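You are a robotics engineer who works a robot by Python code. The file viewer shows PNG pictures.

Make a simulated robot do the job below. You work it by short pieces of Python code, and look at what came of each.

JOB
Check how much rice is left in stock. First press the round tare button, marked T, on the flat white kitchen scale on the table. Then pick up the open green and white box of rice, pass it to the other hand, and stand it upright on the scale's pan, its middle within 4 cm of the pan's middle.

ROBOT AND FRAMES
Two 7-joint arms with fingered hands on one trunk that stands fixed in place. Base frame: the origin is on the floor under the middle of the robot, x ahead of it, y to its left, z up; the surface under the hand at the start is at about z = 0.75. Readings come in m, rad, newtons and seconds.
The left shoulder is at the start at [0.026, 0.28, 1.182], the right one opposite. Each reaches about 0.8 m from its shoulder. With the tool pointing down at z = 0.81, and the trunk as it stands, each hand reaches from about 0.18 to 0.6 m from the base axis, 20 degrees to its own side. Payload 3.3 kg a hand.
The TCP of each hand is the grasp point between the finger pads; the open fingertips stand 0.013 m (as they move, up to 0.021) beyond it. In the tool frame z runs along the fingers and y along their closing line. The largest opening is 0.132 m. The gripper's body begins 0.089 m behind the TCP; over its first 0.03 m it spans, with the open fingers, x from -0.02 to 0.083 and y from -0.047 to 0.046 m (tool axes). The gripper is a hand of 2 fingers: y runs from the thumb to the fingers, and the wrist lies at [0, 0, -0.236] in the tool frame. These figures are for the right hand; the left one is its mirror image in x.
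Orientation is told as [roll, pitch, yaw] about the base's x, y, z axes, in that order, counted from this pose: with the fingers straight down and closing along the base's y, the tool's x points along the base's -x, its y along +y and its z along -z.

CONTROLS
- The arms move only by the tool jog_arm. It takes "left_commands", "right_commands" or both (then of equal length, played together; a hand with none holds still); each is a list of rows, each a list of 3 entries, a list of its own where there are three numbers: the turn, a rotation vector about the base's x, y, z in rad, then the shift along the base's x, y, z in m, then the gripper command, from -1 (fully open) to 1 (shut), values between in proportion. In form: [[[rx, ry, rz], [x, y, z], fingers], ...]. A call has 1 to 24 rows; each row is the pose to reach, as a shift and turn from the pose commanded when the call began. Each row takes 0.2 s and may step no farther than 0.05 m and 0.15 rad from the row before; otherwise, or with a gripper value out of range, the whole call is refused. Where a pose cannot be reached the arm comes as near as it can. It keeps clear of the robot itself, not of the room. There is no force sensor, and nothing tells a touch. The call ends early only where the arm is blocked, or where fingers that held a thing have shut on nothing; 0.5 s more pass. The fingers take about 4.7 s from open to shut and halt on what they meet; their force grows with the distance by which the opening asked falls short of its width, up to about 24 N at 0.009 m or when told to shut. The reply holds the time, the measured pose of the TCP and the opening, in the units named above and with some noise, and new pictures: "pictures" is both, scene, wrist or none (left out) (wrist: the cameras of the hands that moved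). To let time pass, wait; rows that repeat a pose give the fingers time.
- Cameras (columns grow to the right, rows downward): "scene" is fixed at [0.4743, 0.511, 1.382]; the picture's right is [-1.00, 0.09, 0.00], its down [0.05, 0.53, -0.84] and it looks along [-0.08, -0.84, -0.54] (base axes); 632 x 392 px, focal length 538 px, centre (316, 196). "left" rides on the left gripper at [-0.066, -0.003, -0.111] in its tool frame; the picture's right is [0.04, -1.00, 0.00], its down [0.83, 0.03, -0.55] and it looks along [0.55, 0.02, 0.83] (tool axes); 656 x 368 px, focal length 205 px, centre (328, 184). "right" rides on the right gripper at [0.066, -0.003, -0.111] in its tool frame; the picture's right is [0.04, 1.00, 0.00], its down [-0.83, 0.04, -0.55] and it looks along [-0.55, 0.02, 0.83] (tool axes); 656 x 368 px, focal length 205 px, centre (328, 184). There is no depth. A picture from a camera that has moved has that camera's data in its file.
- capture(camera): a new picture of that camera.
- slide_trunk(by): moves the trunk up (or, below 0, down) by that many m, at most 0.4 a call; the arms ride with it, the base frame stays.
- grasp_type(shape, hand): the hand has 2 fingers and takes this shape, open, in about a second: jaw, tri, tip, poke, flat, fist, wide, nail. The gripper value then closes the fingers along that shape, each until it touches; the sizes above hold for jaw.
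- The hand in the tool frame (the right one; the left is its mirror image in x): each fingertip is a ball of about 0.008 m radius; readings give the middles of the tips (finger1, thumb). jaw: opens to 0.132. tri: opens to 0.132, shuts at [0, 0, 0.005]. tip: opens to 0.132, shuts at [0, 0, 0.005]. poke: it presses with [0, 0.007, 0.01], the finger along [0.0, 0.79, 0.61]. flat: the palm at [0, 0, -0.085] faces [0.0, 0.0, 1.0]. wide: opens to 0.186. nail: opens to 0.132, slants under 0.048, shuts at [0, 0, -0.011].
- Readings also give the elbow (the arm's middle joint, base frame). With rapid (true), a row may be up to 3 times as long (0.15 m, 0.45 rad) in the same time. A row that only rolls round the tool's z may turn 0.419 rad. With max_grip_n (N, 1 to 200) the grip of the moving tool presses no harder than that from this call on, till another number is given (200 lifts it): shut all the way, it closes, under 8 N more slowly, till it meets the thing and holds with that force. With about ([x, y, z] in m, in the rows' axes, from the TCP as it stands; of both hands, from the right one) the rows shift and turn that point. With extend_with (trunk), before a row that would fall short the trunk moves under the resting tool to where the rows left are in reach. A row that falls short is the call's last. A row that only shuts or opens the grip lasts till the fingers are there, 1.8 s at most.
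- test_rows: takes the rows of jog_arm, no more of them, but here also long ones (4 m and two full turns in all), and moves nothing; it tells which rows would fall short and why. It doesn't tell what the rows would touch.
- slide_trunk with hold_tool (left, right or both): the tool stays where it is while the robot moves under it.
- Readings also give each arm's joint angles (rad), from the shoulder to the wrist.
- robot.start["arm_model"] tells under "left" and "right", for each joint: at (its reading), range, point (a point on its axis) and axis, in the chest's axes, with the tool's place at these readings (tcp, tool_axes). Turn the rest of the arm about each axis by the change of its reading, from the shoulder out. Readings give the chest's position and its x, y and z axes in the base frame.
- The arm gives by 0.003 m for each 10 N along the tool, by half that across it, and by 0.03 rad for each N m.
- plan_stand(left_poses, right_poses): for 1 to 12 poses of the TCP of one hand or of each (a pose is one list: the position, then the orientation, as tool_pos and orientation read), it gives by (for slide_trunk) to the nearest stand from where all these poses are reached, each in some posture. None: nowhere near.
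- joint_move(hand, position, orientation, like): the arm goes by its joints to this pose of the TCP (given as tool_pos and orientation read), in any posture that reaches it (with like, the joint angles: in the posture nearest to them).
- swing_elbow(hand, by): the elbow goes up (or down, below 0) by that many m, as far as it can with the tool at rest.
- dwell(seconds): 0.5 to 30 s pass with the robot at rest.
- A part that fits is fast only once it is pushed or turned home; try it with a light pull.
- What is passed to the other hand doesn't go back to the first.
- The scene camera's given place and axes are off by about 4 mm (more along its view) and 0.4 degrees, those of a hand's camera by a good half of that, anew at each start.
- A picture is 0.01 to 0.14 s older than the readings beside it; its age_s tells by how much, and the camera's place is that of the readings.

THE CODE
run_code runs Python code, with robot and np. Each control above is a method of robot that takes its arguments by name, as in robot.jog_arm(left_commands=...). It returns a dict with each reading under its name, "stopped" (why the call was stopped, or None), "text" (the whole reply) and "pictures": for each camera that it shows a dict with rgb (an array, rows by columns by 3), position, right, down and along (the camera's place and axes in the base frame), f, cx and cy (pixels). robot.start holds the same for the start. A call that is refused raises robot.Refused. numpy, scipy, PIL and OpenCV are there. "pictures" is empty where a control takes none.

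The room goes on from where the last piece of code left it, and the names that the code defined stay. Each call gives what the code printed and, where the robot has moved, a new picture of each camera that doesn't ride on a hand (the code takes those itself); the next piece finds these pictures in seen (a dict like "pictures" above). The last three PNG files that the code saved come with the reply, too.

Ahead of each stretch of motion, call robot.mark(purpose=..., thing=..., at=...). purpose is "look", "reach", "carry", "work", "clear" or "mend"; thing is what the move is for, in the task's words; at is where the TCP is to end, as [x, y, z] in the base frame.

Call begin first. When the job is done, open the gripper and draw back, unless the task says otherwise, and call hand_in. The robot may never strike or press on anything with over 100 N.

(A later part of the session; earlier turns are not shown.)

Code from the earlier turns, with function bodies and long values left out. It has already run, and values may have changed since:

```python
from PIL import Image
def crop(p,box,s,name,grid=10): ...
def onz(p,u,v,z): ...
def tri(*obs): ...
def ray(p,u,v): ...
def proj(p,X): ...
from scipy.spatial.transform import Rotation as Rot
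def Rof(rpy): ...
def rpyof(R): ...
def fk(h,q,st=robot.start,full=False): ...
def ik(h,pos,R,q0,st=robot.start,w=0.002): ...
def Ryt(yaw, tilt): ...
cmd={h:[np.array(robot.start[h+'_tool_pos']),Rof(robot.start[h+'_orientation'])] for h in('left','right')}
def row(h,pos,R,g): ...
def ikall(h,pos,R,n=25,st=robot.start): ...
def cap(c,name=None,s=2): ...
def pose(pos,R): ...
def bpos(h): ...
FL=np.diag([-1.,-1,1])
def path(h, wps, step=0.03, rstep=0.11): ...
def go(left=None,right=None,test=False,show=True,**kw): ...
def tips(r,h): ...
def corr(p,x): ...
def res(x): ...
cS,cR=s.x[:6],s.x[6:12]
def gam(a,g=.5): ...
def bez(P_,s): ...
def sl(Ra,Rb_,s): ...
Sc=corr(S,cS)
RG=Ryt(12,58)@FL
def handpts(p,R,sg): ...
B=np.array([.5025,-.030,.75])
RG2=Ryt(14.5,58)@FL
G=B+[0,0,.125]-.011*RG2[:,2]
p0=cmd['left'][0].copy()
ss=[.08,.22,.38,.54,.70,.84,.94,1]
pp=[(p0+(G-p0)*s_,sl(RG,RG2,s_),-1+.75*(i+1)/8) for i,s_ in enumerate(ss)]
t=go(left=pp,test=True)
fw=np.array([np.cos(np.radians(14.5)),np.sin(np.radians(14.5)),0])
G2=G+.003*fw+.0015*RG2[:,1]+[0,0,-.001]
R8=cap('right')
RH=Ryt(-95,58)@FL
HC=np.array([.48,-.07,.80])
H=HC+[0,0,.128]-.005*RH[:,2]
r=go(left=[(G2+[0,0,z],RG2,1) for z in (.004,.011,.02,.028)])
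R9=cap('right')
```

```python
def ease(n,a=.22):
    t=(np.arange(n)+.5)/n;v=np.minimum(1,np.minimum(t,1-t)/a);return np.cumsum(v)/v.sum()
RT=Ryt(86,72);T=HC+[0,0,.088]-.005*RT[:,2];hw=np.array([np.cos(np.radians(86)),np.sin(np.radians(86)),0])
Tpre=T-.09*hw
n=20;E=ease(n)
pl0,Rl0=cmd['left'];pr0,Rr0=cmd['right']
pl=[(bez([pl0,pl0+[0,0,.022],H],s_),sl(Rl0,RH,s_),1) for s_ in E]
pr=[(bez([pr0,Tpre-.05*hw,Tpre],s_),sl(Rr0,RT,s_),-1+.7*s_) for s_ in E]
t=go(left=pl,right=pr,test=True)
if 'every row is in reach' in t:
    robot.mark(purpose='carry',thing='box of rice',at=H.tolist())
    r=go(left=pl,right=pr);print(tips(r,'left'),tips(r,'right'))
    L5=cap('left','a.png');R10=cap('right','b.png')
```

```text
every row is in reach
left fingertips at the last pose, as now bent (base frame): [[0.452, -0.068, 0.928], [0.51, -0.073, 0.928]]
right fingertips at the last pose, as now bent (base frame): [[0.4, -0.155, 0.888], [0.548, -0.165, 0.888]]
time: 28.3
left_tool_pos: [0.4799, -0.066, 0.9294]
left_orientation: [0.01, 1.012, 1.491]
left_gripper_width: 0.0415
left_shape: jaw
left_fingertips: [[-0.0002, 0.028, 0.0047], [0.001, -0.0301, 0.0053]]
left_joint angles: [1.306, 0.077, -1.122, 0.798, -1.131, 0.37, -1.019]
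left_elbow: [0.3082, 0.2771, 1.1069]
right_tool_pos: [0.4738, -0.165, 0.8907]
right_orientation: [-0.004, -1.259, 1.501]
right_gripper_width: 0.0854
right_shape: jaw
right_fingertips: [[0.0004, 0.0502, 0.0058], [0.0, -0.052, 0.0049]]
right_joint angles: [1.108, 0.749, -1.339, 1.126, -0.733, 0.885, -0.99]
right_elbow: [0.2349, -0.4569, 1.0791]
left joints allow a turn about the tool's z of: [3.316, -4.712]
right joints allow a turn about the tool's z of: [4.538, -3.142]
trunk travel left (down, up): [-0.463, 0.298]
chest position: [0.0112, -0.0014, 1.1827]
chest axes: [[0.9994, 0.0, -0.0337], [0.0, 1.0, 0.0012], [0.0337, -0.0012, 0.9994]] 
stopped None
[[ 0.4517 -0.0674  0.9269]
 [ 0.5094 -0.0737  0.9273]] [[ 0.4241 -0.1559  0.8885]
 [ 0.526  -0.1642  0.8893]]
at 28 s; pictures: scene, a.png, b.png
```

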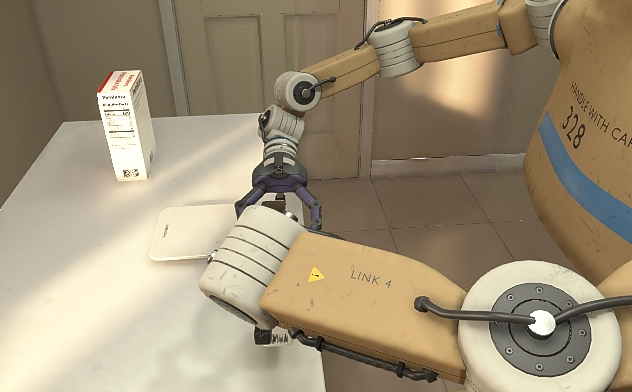

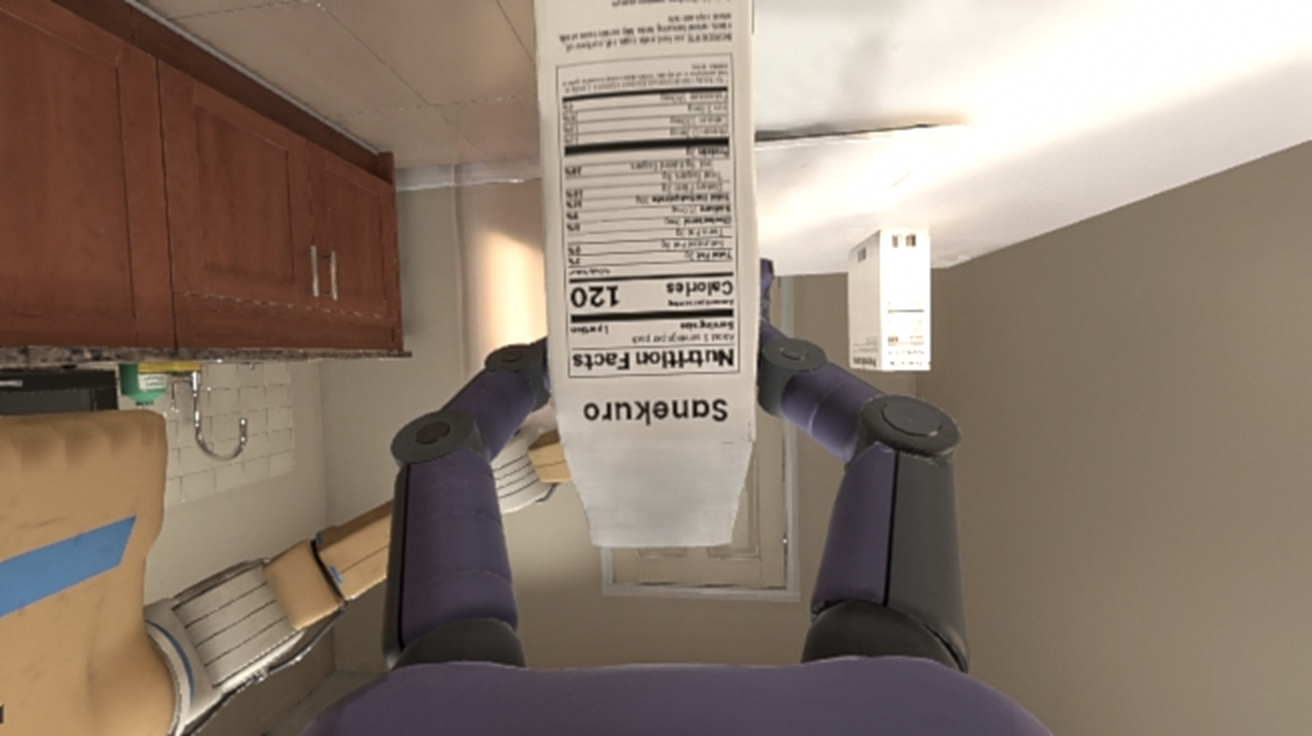

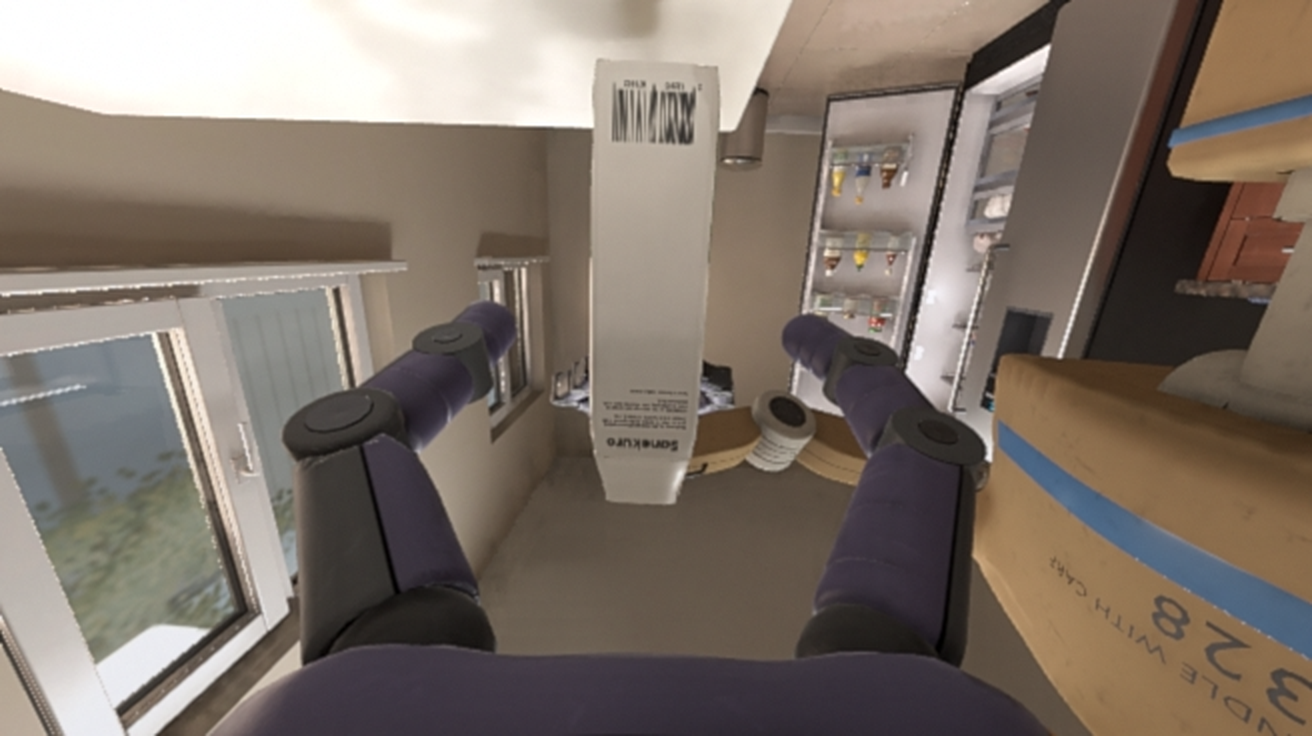

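```python
T2=T+[-.0005,-.001,0]
E=ease(7,.3)
pr=[(Tpre+(T2-Tpre)*s_,RT,-.3+.3*s_**2) for s_ in E]+[(T2,RT,1)]
t=go(right=pr,test=True)
if 'every row is in reach' in t:
    robot.mark(purpose='reach',thing='box of rice',at=T2.tolist())
    r=go(right=pr,max_grip_n=15);print(tips(r,'left'),tips(r,'right'))
    L6=cap('left','a.png');R11=cap('right','b.png')
```

```text
every row is in reach
right fingertips at the last pose, as now bent (base frame): [[0.429, -0.066, 0.888], [0.531, -0.075, 0.888]]
time: 31.6
left_tool_pos: [0.4799, -0.066, 0.9296]
left_orientation: [0.011, 1.012, 1.491]
left_gripper_width: 0.0407
left_shape: jaw
left_fingertips: [[-0.0002, 0.028, 0.0047], [0.0002, -0.0293, 0.0048]]
left_joint angles: [1.306, 0.077, -1.122, 0.798, -1.131, 0.37, -1.019]
left_elbow: [0.3082, 0.2771, 1.1069]
right_tool_pos: [0.479, -0.0754, 0.8906]
right_orientation: [-0.004, -1.259, 1.501]
right_gripper_width: 0.0411
right_shape: jaw
right_fingertips: [[0.0004, 0.0282, 0.0053], [0.0002, -0.0288, 0.0043]]
right_joint angles: [1.068, 0.593, -1.269, 1.192, -0.675, 0.672, -0.89]
right_elbow: [0.2515, -0.4201, 1.0599]
right joints allow a turn about the tool's z of: [4.538, -3.142]
trunk travel left (down, up): [-0.463, 0.298]
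chest position: [0.0113, -0.001, 1.1827]
chest axes: [[0.9994, 0.0, -0.0338], [0.0, 1.0, 0.0009], [0.0338, -0.0009, 0.9994]] 
stopped None
[[ 0.4517 -0.0674  0.9271]
 [ 0.5087 -0.0728  0.9271]] [[ 0.4512 -0.0684  0.8886]
 [ 0.508  -0.0735  0.8891]]
at 32 s; pictures: scene, a.png, b.png
```

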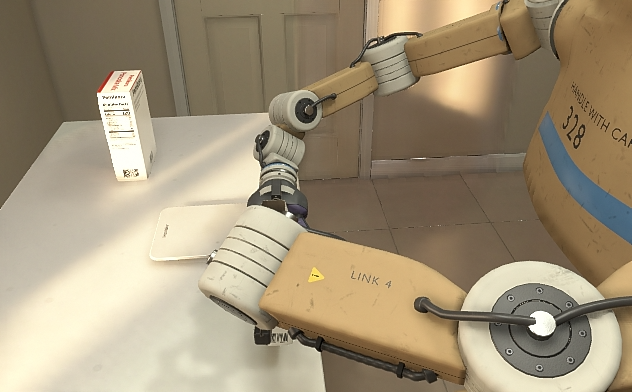

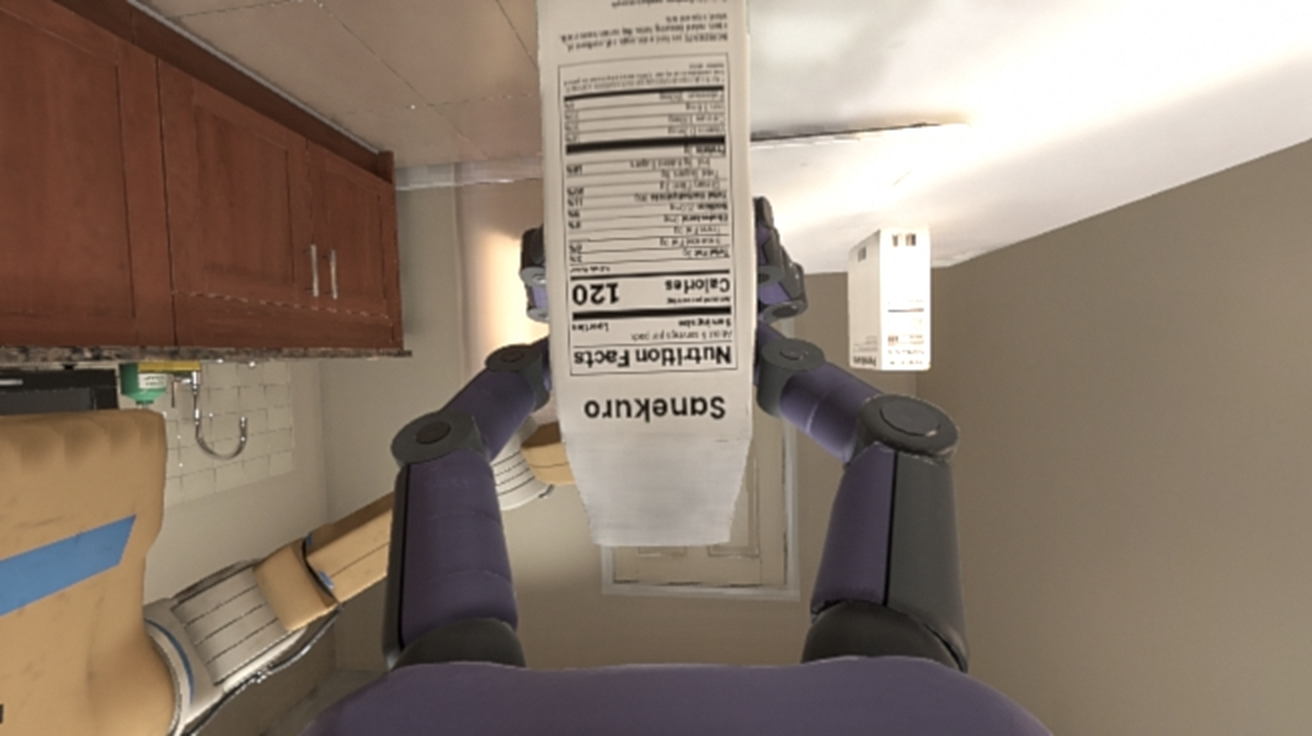

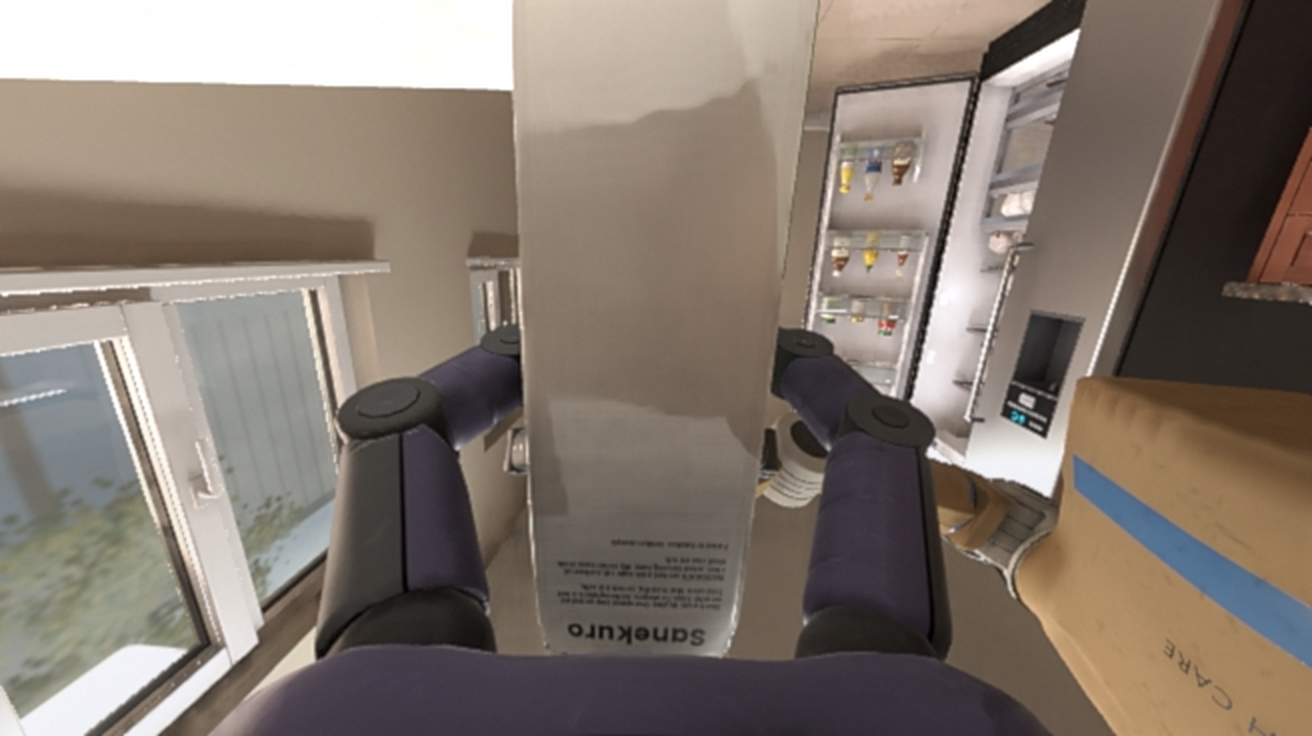

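```python
LP=np.array([.42,.17,.98])
robot.mark(purpose='clear',thing='box of rice',at=LP.tolist())
r=go(left=[(H,RH,-.05)])
L7=cap('left','a.png');R12=cap('right','b.png')
```

```text
time: 32.8
left_tool_pos: [0.4796, -0.0658, 0.929]
left_orientation: [0.01, 1.012, 1.491]
left_gripper_width: 0.0689
left_shape: jaw
left_fingertips: [[-0.0001, 0.0432, 0.0047], [-0.0005, -0.0436, 0.0054]]
left_joint angles: [1.304, 0.079, -1.121, 0.801, -1.131, 0.368, -1.019]
left_elbow: [0.3069, 0.2786, 1.1069]
right_tool_pos: [0.4789, -0.0755, 0.8905]
right_orientation: [-0.004, -1.259, 1.501]
right_gripper_width: 0.0408
right_shape: jaw
right_fingertips: [[0.0004, 0.0282, 0.0053], [-0.0005, -0.0287, 0.0039]]
right_joint angles: [1.068, 0.593, -1.269, 1.192, -0.675, 0.674, -0.89]
right_elbow: [0.2506, -0.4208, 1.0584]
left joints allow a turn about the tool's z of: [3.316, -4.712]
trunk travel left (down, up): [-0.463, 0.298]
chest position: [0.0113, -0.001, 1.1827]
chest axes: [[0.9994, 0.0, -0.0337], [0.0, 1.0, 0.0009], [0.0337, -0.0009, 0.9994]] 
stopped None
at 33 s; pictures: scene, a.png, b.png
```

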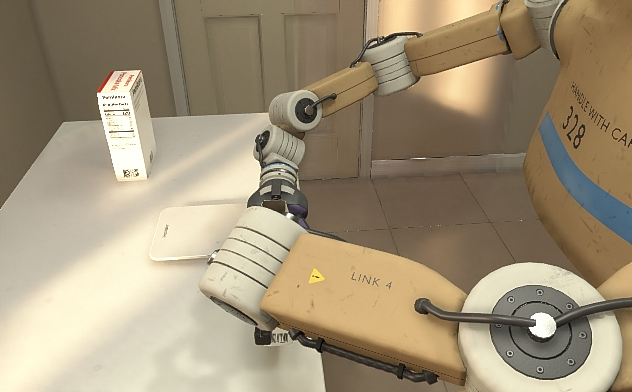

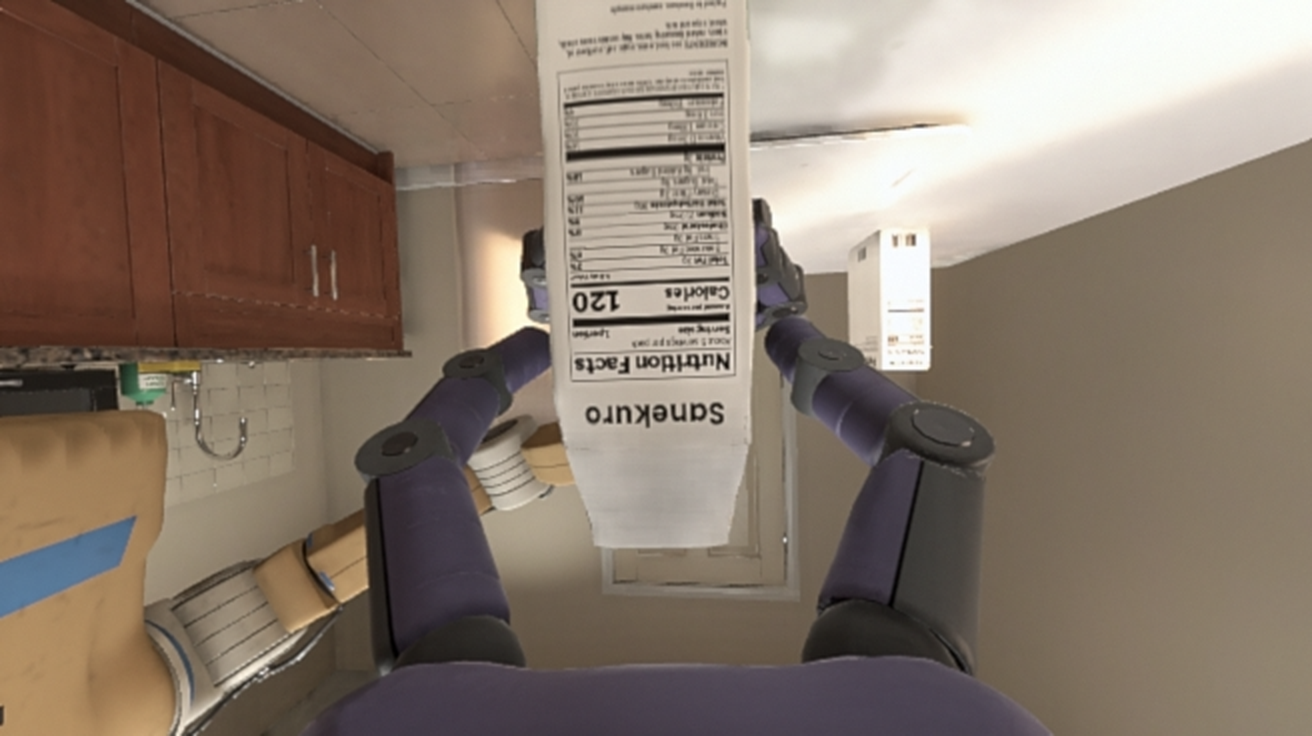

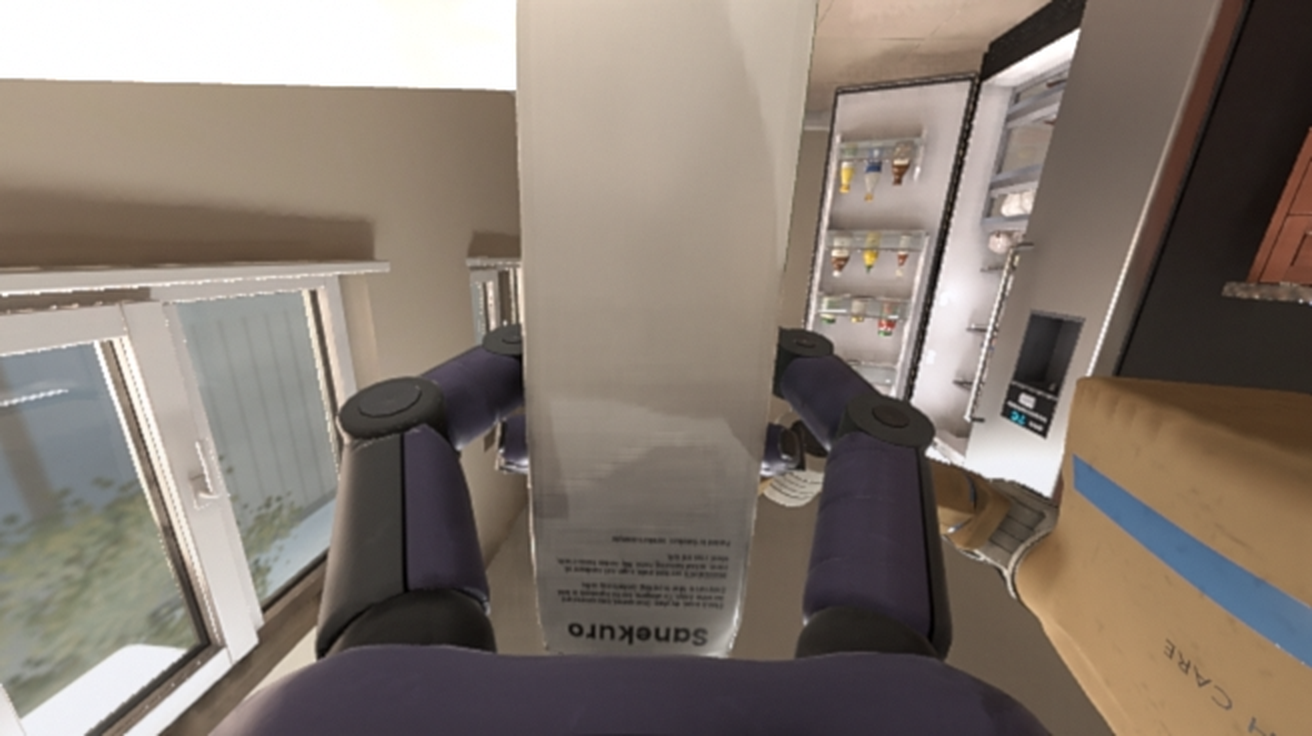

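```python
RP_=Ryt(28,72);PC=np.array([.605,-.361,.768]);PL=PC+[0,0,.091]-.0045*np.array([np.cos(np.radians(28)),np.sin(np.radians(28)),0])
n=20;E=ease(n,.28)
LP=np.array([.43,.06,.94]);RLP=Ryt(-80,58)@FL
def sm(x): x=np.clip(x,0,1);return x*x*(3-2*x)
EL=np.r_[ease(12,.3),np.ones(8)]
pl=[(bez([H,H+.10*hw,LP],s_),sl(RH,RLP,sm((s_-.3)/.7)),-.05-.95*min(1,(i+1)/11)) for i,s_ in enumerate(EL)]
pr=[(bez([T2,T2-.13*hw+[0,0,.01],PL+[-.03,.02,.055],PL+[0,0,.016]],s_),sl(RT,RP_,sm((s_-.12)/.88)),1) for s_ in E]
print(max(Rot.from_matrix(a[1]@b[1].T).magnitude() for a,b in zip(pr,pr[1:])),np.array([p[0] for p in pr])[::2])
t=go(left=pl,right=pr,test=True)
go(right=pr+[(PL,RP_,1),(PL-.12*RP_[:,2],RP_,1)],test=True)
if 'every row is in reach' in t:
    robot.mark(purpose='carry',thing='box of rice',at=PL.tolist())
    r=go(left=pl,right=pr);print(tips(r,'right'))
    L8=cap('left','a.png');R13=cap('right','b.png');S8=cap('scene');crop(S8,(135,120,295,270),6,'c.png')
```

```text
0.11894472087779967 [[ 0.479  -0.0782  0.8897]
 [ 0.4786 -0.0975  0.8912]
 [ 0.4822 -0.136   0.8943]
 [ 0.4949 -0.1883  0.898 ]
 [ 0.5142 -0.2377  0.9003]
 [ 0.5372 -0.2818  0.9003]
 [ 0.5611 -0.3186  0.8969]
 [ 0.5827 -0.3458  0.8895]
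 [ 0.5954 -0.3587  0.881 ]
 [ 0.6005 -0.3627  0.8757]]
every row is in reach
left fingertips at the last pose, as now bent (base frame): [[0.388, 0.048, 0.937], [0.473, 0.063, 0.937]]
right fingertips at the last pose, as now bent (base frame): [[0.592, -0.336, 0.873], [0.618, -0.386, 0.874]]
every row is in reach
right fingertips at the last pose, as now bent (base frame): [[0.491, -0.39, 0.894], [0.517, -0.44, 0.895]]
time: 37.7
left_tool_pos: [0.4297, 0.0598, 0.9399]
left_orientation: [0.002, 1.014, 1.744]
left_gripper_width: 0.1318
left_shape: jaw
left_fingertips: [[0.0006, 0.0742, 0.0045], [-0.0001, -0.0754, 0.0051]]
left_joint angles: [0.916, 0.623, -0.771, 1.759, -1.11, 0.044, -0.592]
left_elbow: [0.2323, 0.4346, 1.0398]
right_tool_pos: [0.6004, -0.3632, 0.8745]
right_orientation: [0.0, -1.256, 0.487]
right_gripper_width: 0.0408
right_shape: jaw
right_fingertips: [[0.0004, 0.0282, 0.0053], [-0.0005, -0.0287, 0.0039]]
right_joint angles: [0.637, 0.955, -0.86, 1.319, -0.171, 0.188, -0.546]
right_elbow: [0.1454, -0.5062, 1.0428]
left joints allow a turn about the tool's z of: [2.618, -3.665]
right joints allow a turn about the tool's z of: [6.283, -2.793]
trunk travel left (down, up): [-0.463, 0.298]
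chest position: [0.01, -0.0016, 1.1834]
chest axes: [[0.9995, 0.0, -0.0329], [0.0, 1.0, 0.0009], [0.0329, -0.0009, 0.9995]] 
stopped None
[[ 0.5915 -0.336   0.8725]
 [ 0.6172 -0.3868  0.8738]]
at 38 s; pictures: scene, a.png, b.png, c.png
```

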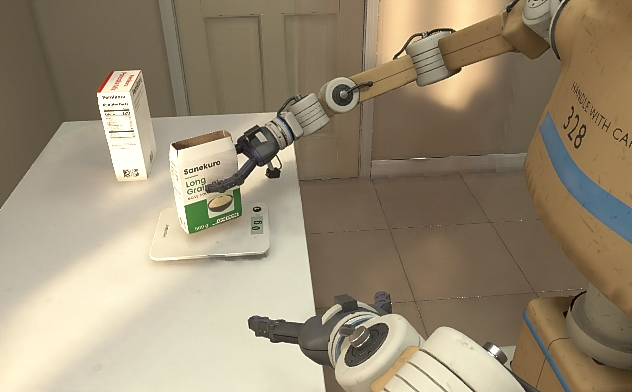

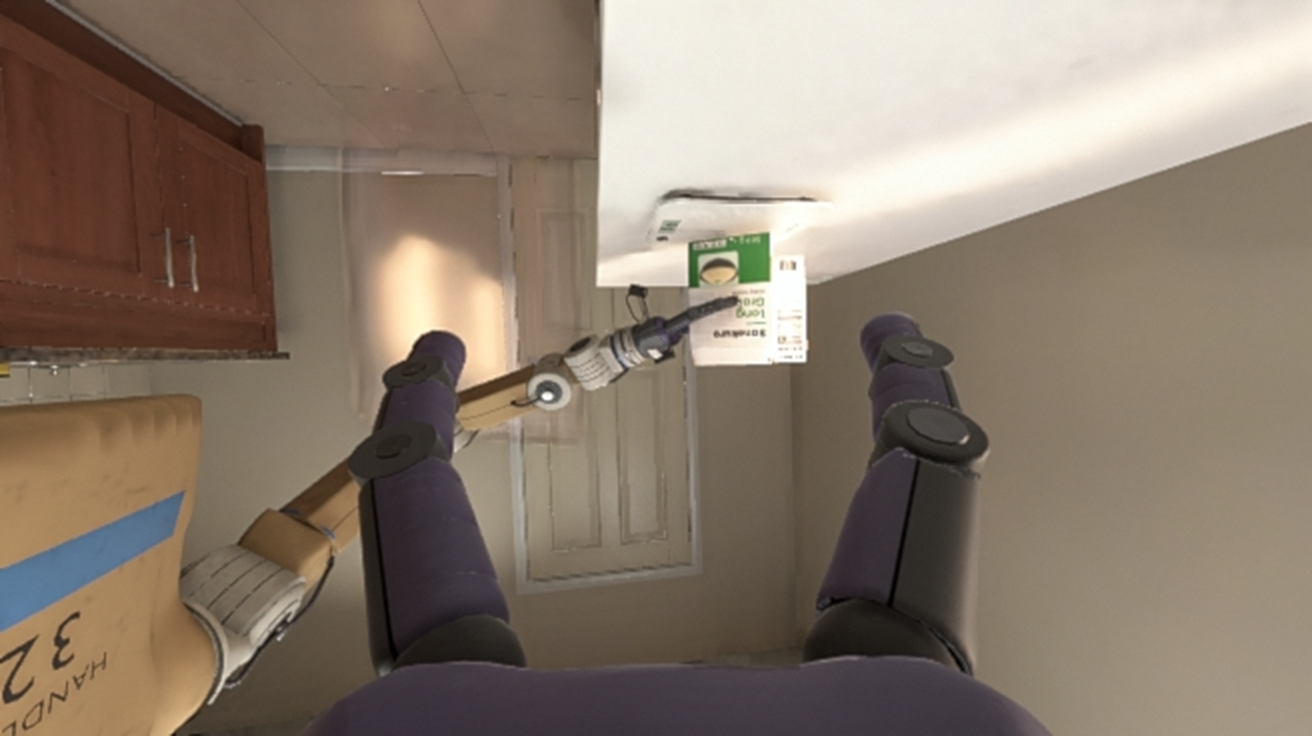

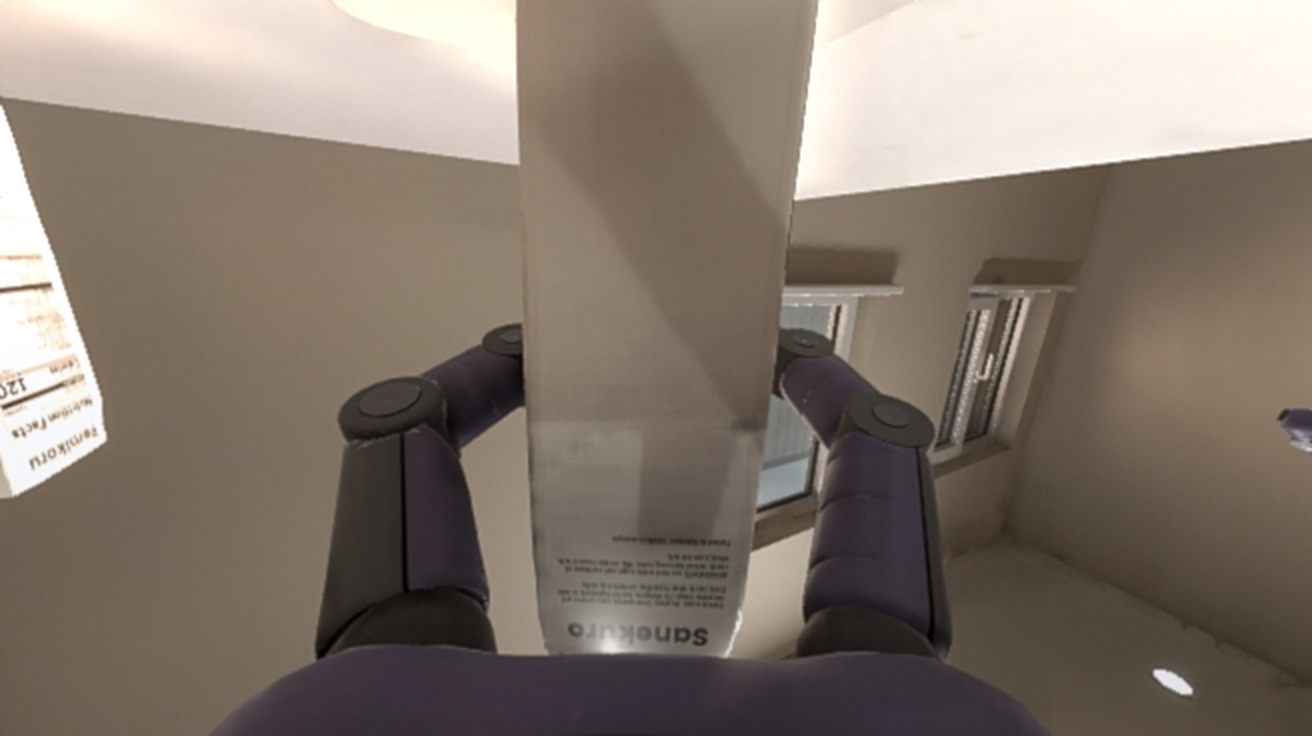

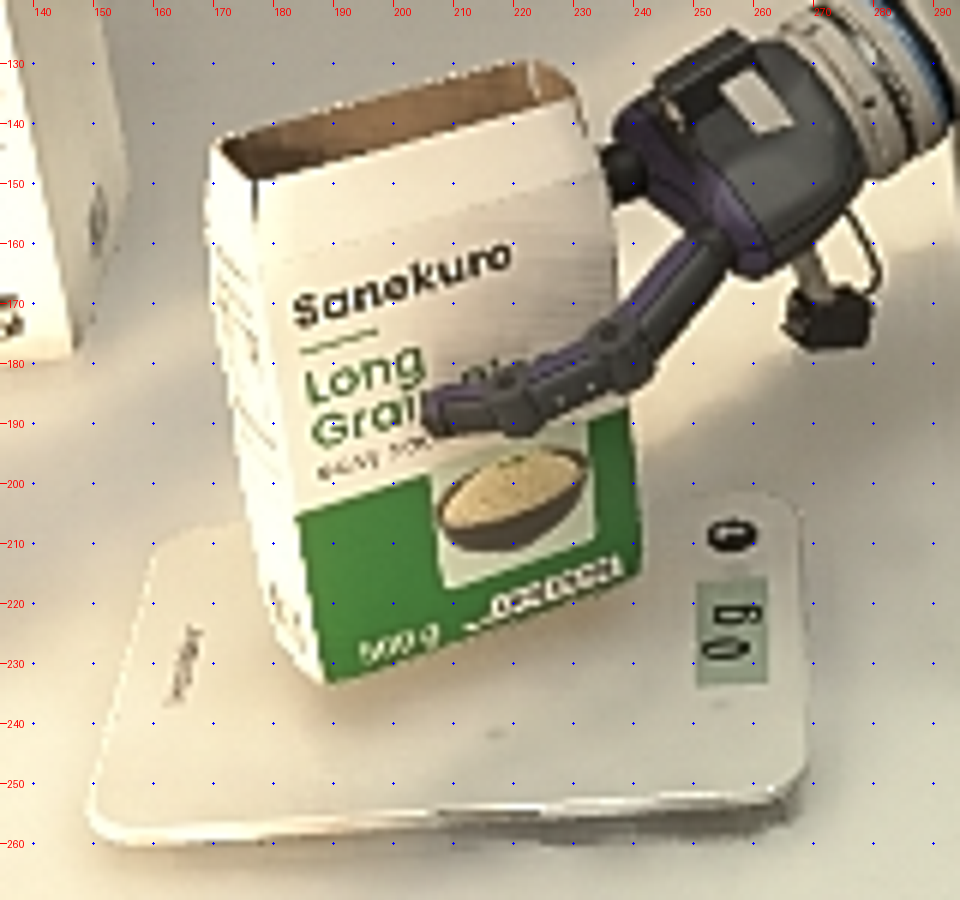

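```python
cc=tips(r,'right').mean(0)
def onplane(p,u,v,c,n):
    o,d=ray(p,u,v);return o+d*((c-o)@n)/(d@n)
for a in (26.5,28,29.5):
    nn=np.array([-np.sin(np.radians(a)),np.cos(np.radians(a)),0])
    print(a,[onplane(Sc,*q,cc+.0215*nn,nn) for q in [(189,233.7),(241.3,215),(177.7,162.7),(234.5,148.5)]])
print([onplane(Sc,*q,np.array([.501,-.0312,.8])+.0215*np.array([-.272,.962,0]),np.array([-.272,.962,0])) for q in [(229.5,388),(303.5,365),(219,311.5),(300.5,289)]])
crop(L8,(315,85,425,190),9,'a.png')
```

```text
26.5 [array([ 0.6374, -0.3209,  0.7852]), array([ 0.5412, -0.3689,  0.7891]), array([ 0.6373, -0.3209,  0.9364]), array([ 0.5422, -0.3684,  0.935 ])]
28 [array([ 0.6371, -0.3196,  0.7861]), array([ 0.5413, -0.3706,  0.7879]), array([ 0.6371, -0.3196,  0.937 ]), array([ 0.5423, -0.37  ,  0.9342])]
29.5 [array([ 0.6368, -0.3183,  0.787 ]), array([ 0.5414, -0.3723,  0.7868]), array([ 0.6368, -0.3183,  0.9377]), array([ 0.5424, -0.3717,  0.9333])]
[array([0.5495, 0.0048, 0.7474]), array([ 0.4428, -0.0253,  0.7487]), array([0.5496, 0.0049, 0.8948]), array([ 0.4444, -0.0249,  0.8973])]
at 38 s; pictures: a.png
```

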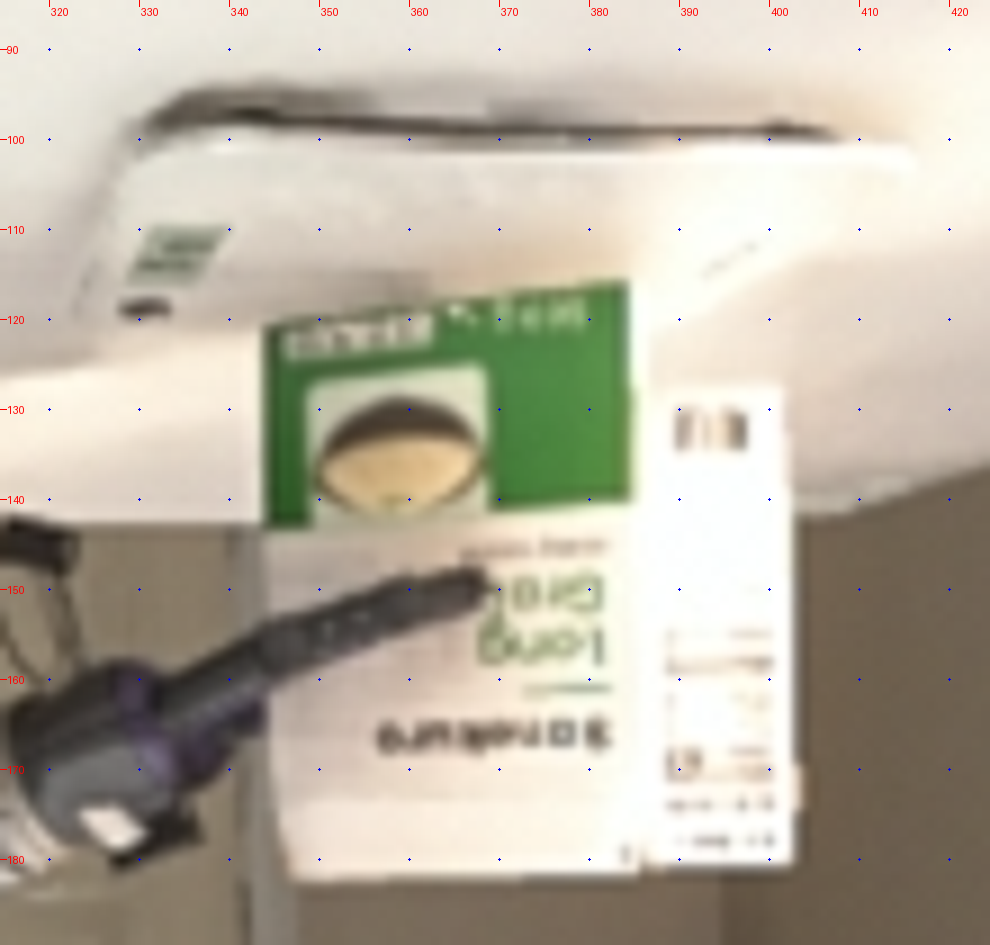

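```python
p0=cmd['right'][0].copy()
robot.mark(purpose='carry',thing='box of rice',at=(p0-[0,0,.018]).tolist())
r=go(right=[(p0-[0,0,d],RP_,1) for d in (.004,.009,.013,.0155,.017,.018)]);print(cmd['right'][0])
S9=cap('scene');crop(S9,(135,120,295,270),6,'a.png')
def disp(p,name): Image.fromarray(p['rgb'][200:245,240:275]).resize((35*12,45*20),Image.BICUBIC).rotate(-90,expand=True).save(name)
disp(S9,'b.png');crop(cap('left'),(315,85,425,190),9,'c.png')
```

```text
time: 39.1
left_tool_pos: [0.4297, 0.06, 0.9399]
left_orientation: [0.002, 1.012, 1.743]
left_gripper_width: 0.1318
left_shape: jaw
left_fingertips: [[0.0006, 0.0742, 0.0045], [-0.0001, -0.0754, 0.0051]]
left_joint angles: [0.916, 0.623, -0.771, 1.759, -1.11, 0.042, -0.59]
left_elbow: [0.2323, 0.4346, 1.0398]
right_tool_pos: [0.6011, -0.3641, 0.8575]
right_orientation: [0.001, -1.256, 0.487]
right_gripper_width: 0.0408
right_shape: jaw
right_fingertips: [[0.0004, 0.0282, 0.0053], [-0.0005, -0.0287, 0.0039]]
right_joint angles: [0.627, 0.918, -0.871, 1.257, -0.15, 0.223, -0.574]
right_elbow: [0.1514, -0.4986, 1.0319]
right joints allow a turn about the tool's z of: [6.283, -3.142]
trunk travel left (down, up): [-0.463, 0.298]
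chest position: [0.0099, -0.0015, 1.1834]
chest axes: [[0.9995, 0.0, -0.0328], [0.0, 1.0, 0.0008], [0.0328, -0.0008, 0.9995]] 
stopped None
[ 0.601  -0.3631  0.857 ]
at 39 s; pictures: scene, a.png, b.png, c.png
```

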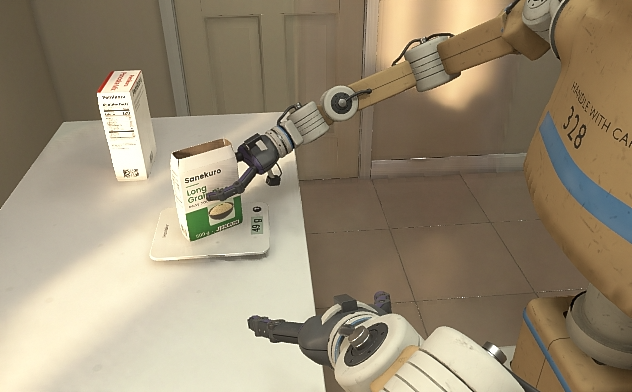

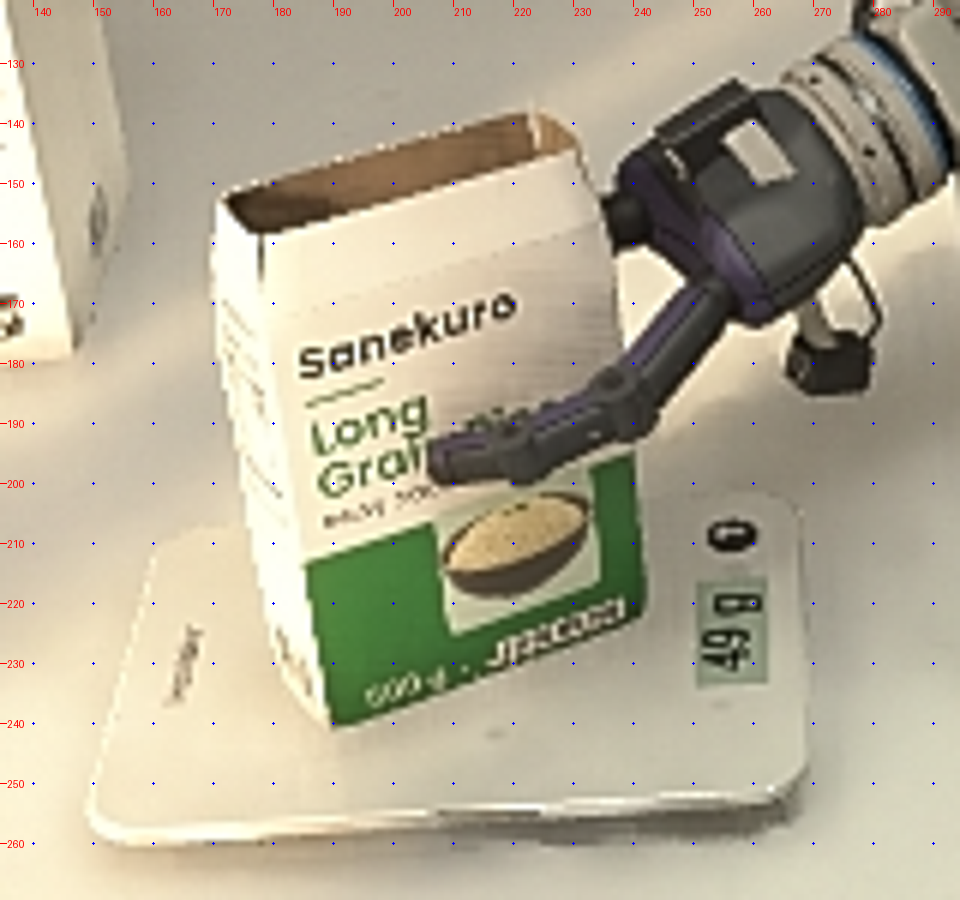

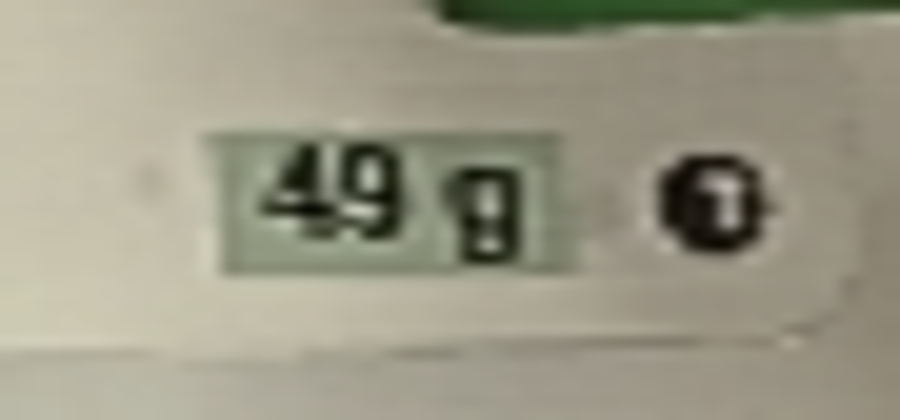

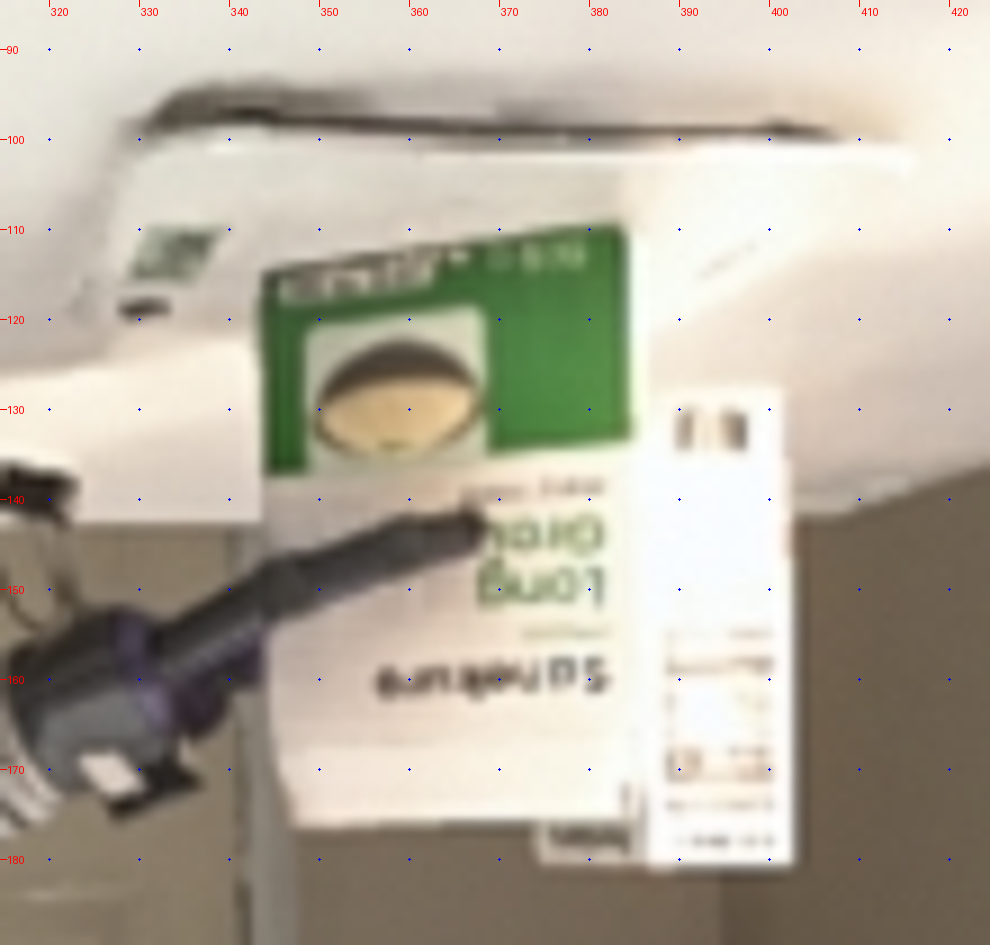

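```python
p1=cmd['right'][0]-[0,0,.001];h28=np.array([np.cos(np.radians(28)),np.sin(np.radians(28)),0])
pend=p1-.15*h28+[0,0,.06]
E=ease(10,.3)
pr=[(p1,RP_,1),(p1,RP_,-.15)]+[(p1+(pend-p1)*s_,RP_,max(-1,-.15-.085*(i+1))) for i,s_ in enumerate(E)]
t=go(right=pr,test=True)
if 'every row is in reach' in t:
    robot.mark(purpose='clear',thing='box of rice',at=pend.tolist())
    r=go(right=pr)
    S10=cap('scene');avg=dict(S10);avg['rgb']=np.mean([cap('scene')['rgb'] for _ in range(4)],0).astype(np.uint8)
    crop(avg,(135,120,295,270),6,'a.png');disp(avg,'b.png');R14=cap('right','c.png')
```

```text
every row is in reach
right fingertips at the last pose, as now bent (base frame): [[0.46, -0.407, 0.914], [0.485, -0.456, 0.915]]
time: 42.9
left_tool_pos: [0.4301, 0.0599, 0.9397]
left_orientation: [0.002, 1.012, 1.743]
left_gripper_width: 0.1318
left_shape: jaw
left_fingertips: [[0.0006, 0.0742, 0.0045], [-0.0001, -0.0754, 0.0051]]
left_joint angles: [0.918, 0.621, -0.771, 1.752, -1.11, 0.045, -0.595]
left_elbow: [0.2354, 0.435, 1.0443]
right_tool_pos: [0.469, -0.4332, 0.9153]
right_orientation: [-0.001, -1.255, 0.485]
right_gripper_width: 0.132
right_shape: jaw
right_fingertips: [[-0.001, 0.0743, 0.0056], [0.0001, -0.0734, 0.005]]
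right_joint angles: [0.103, 1.503, -0.771, 1.754, 0.295, 0.257, -0.291]
right_elbow: [0.0506, -0.5695, 1.1424]
right joints allow a turn about the tool's z of: [3.316, -2.618]
trunk travel left (down, up): [-0.463, 0.298]
chest position: [0.0094, -0.0024, 1.183]
chest axes: [[0.9995, 0.0, -0.0321], [0.0, 1.0, 0.0013], [0.0321, -0.0013, 0.9995]] 
stopped None
at 43 s; pictures: scene, a.png, b.png, c.png
```

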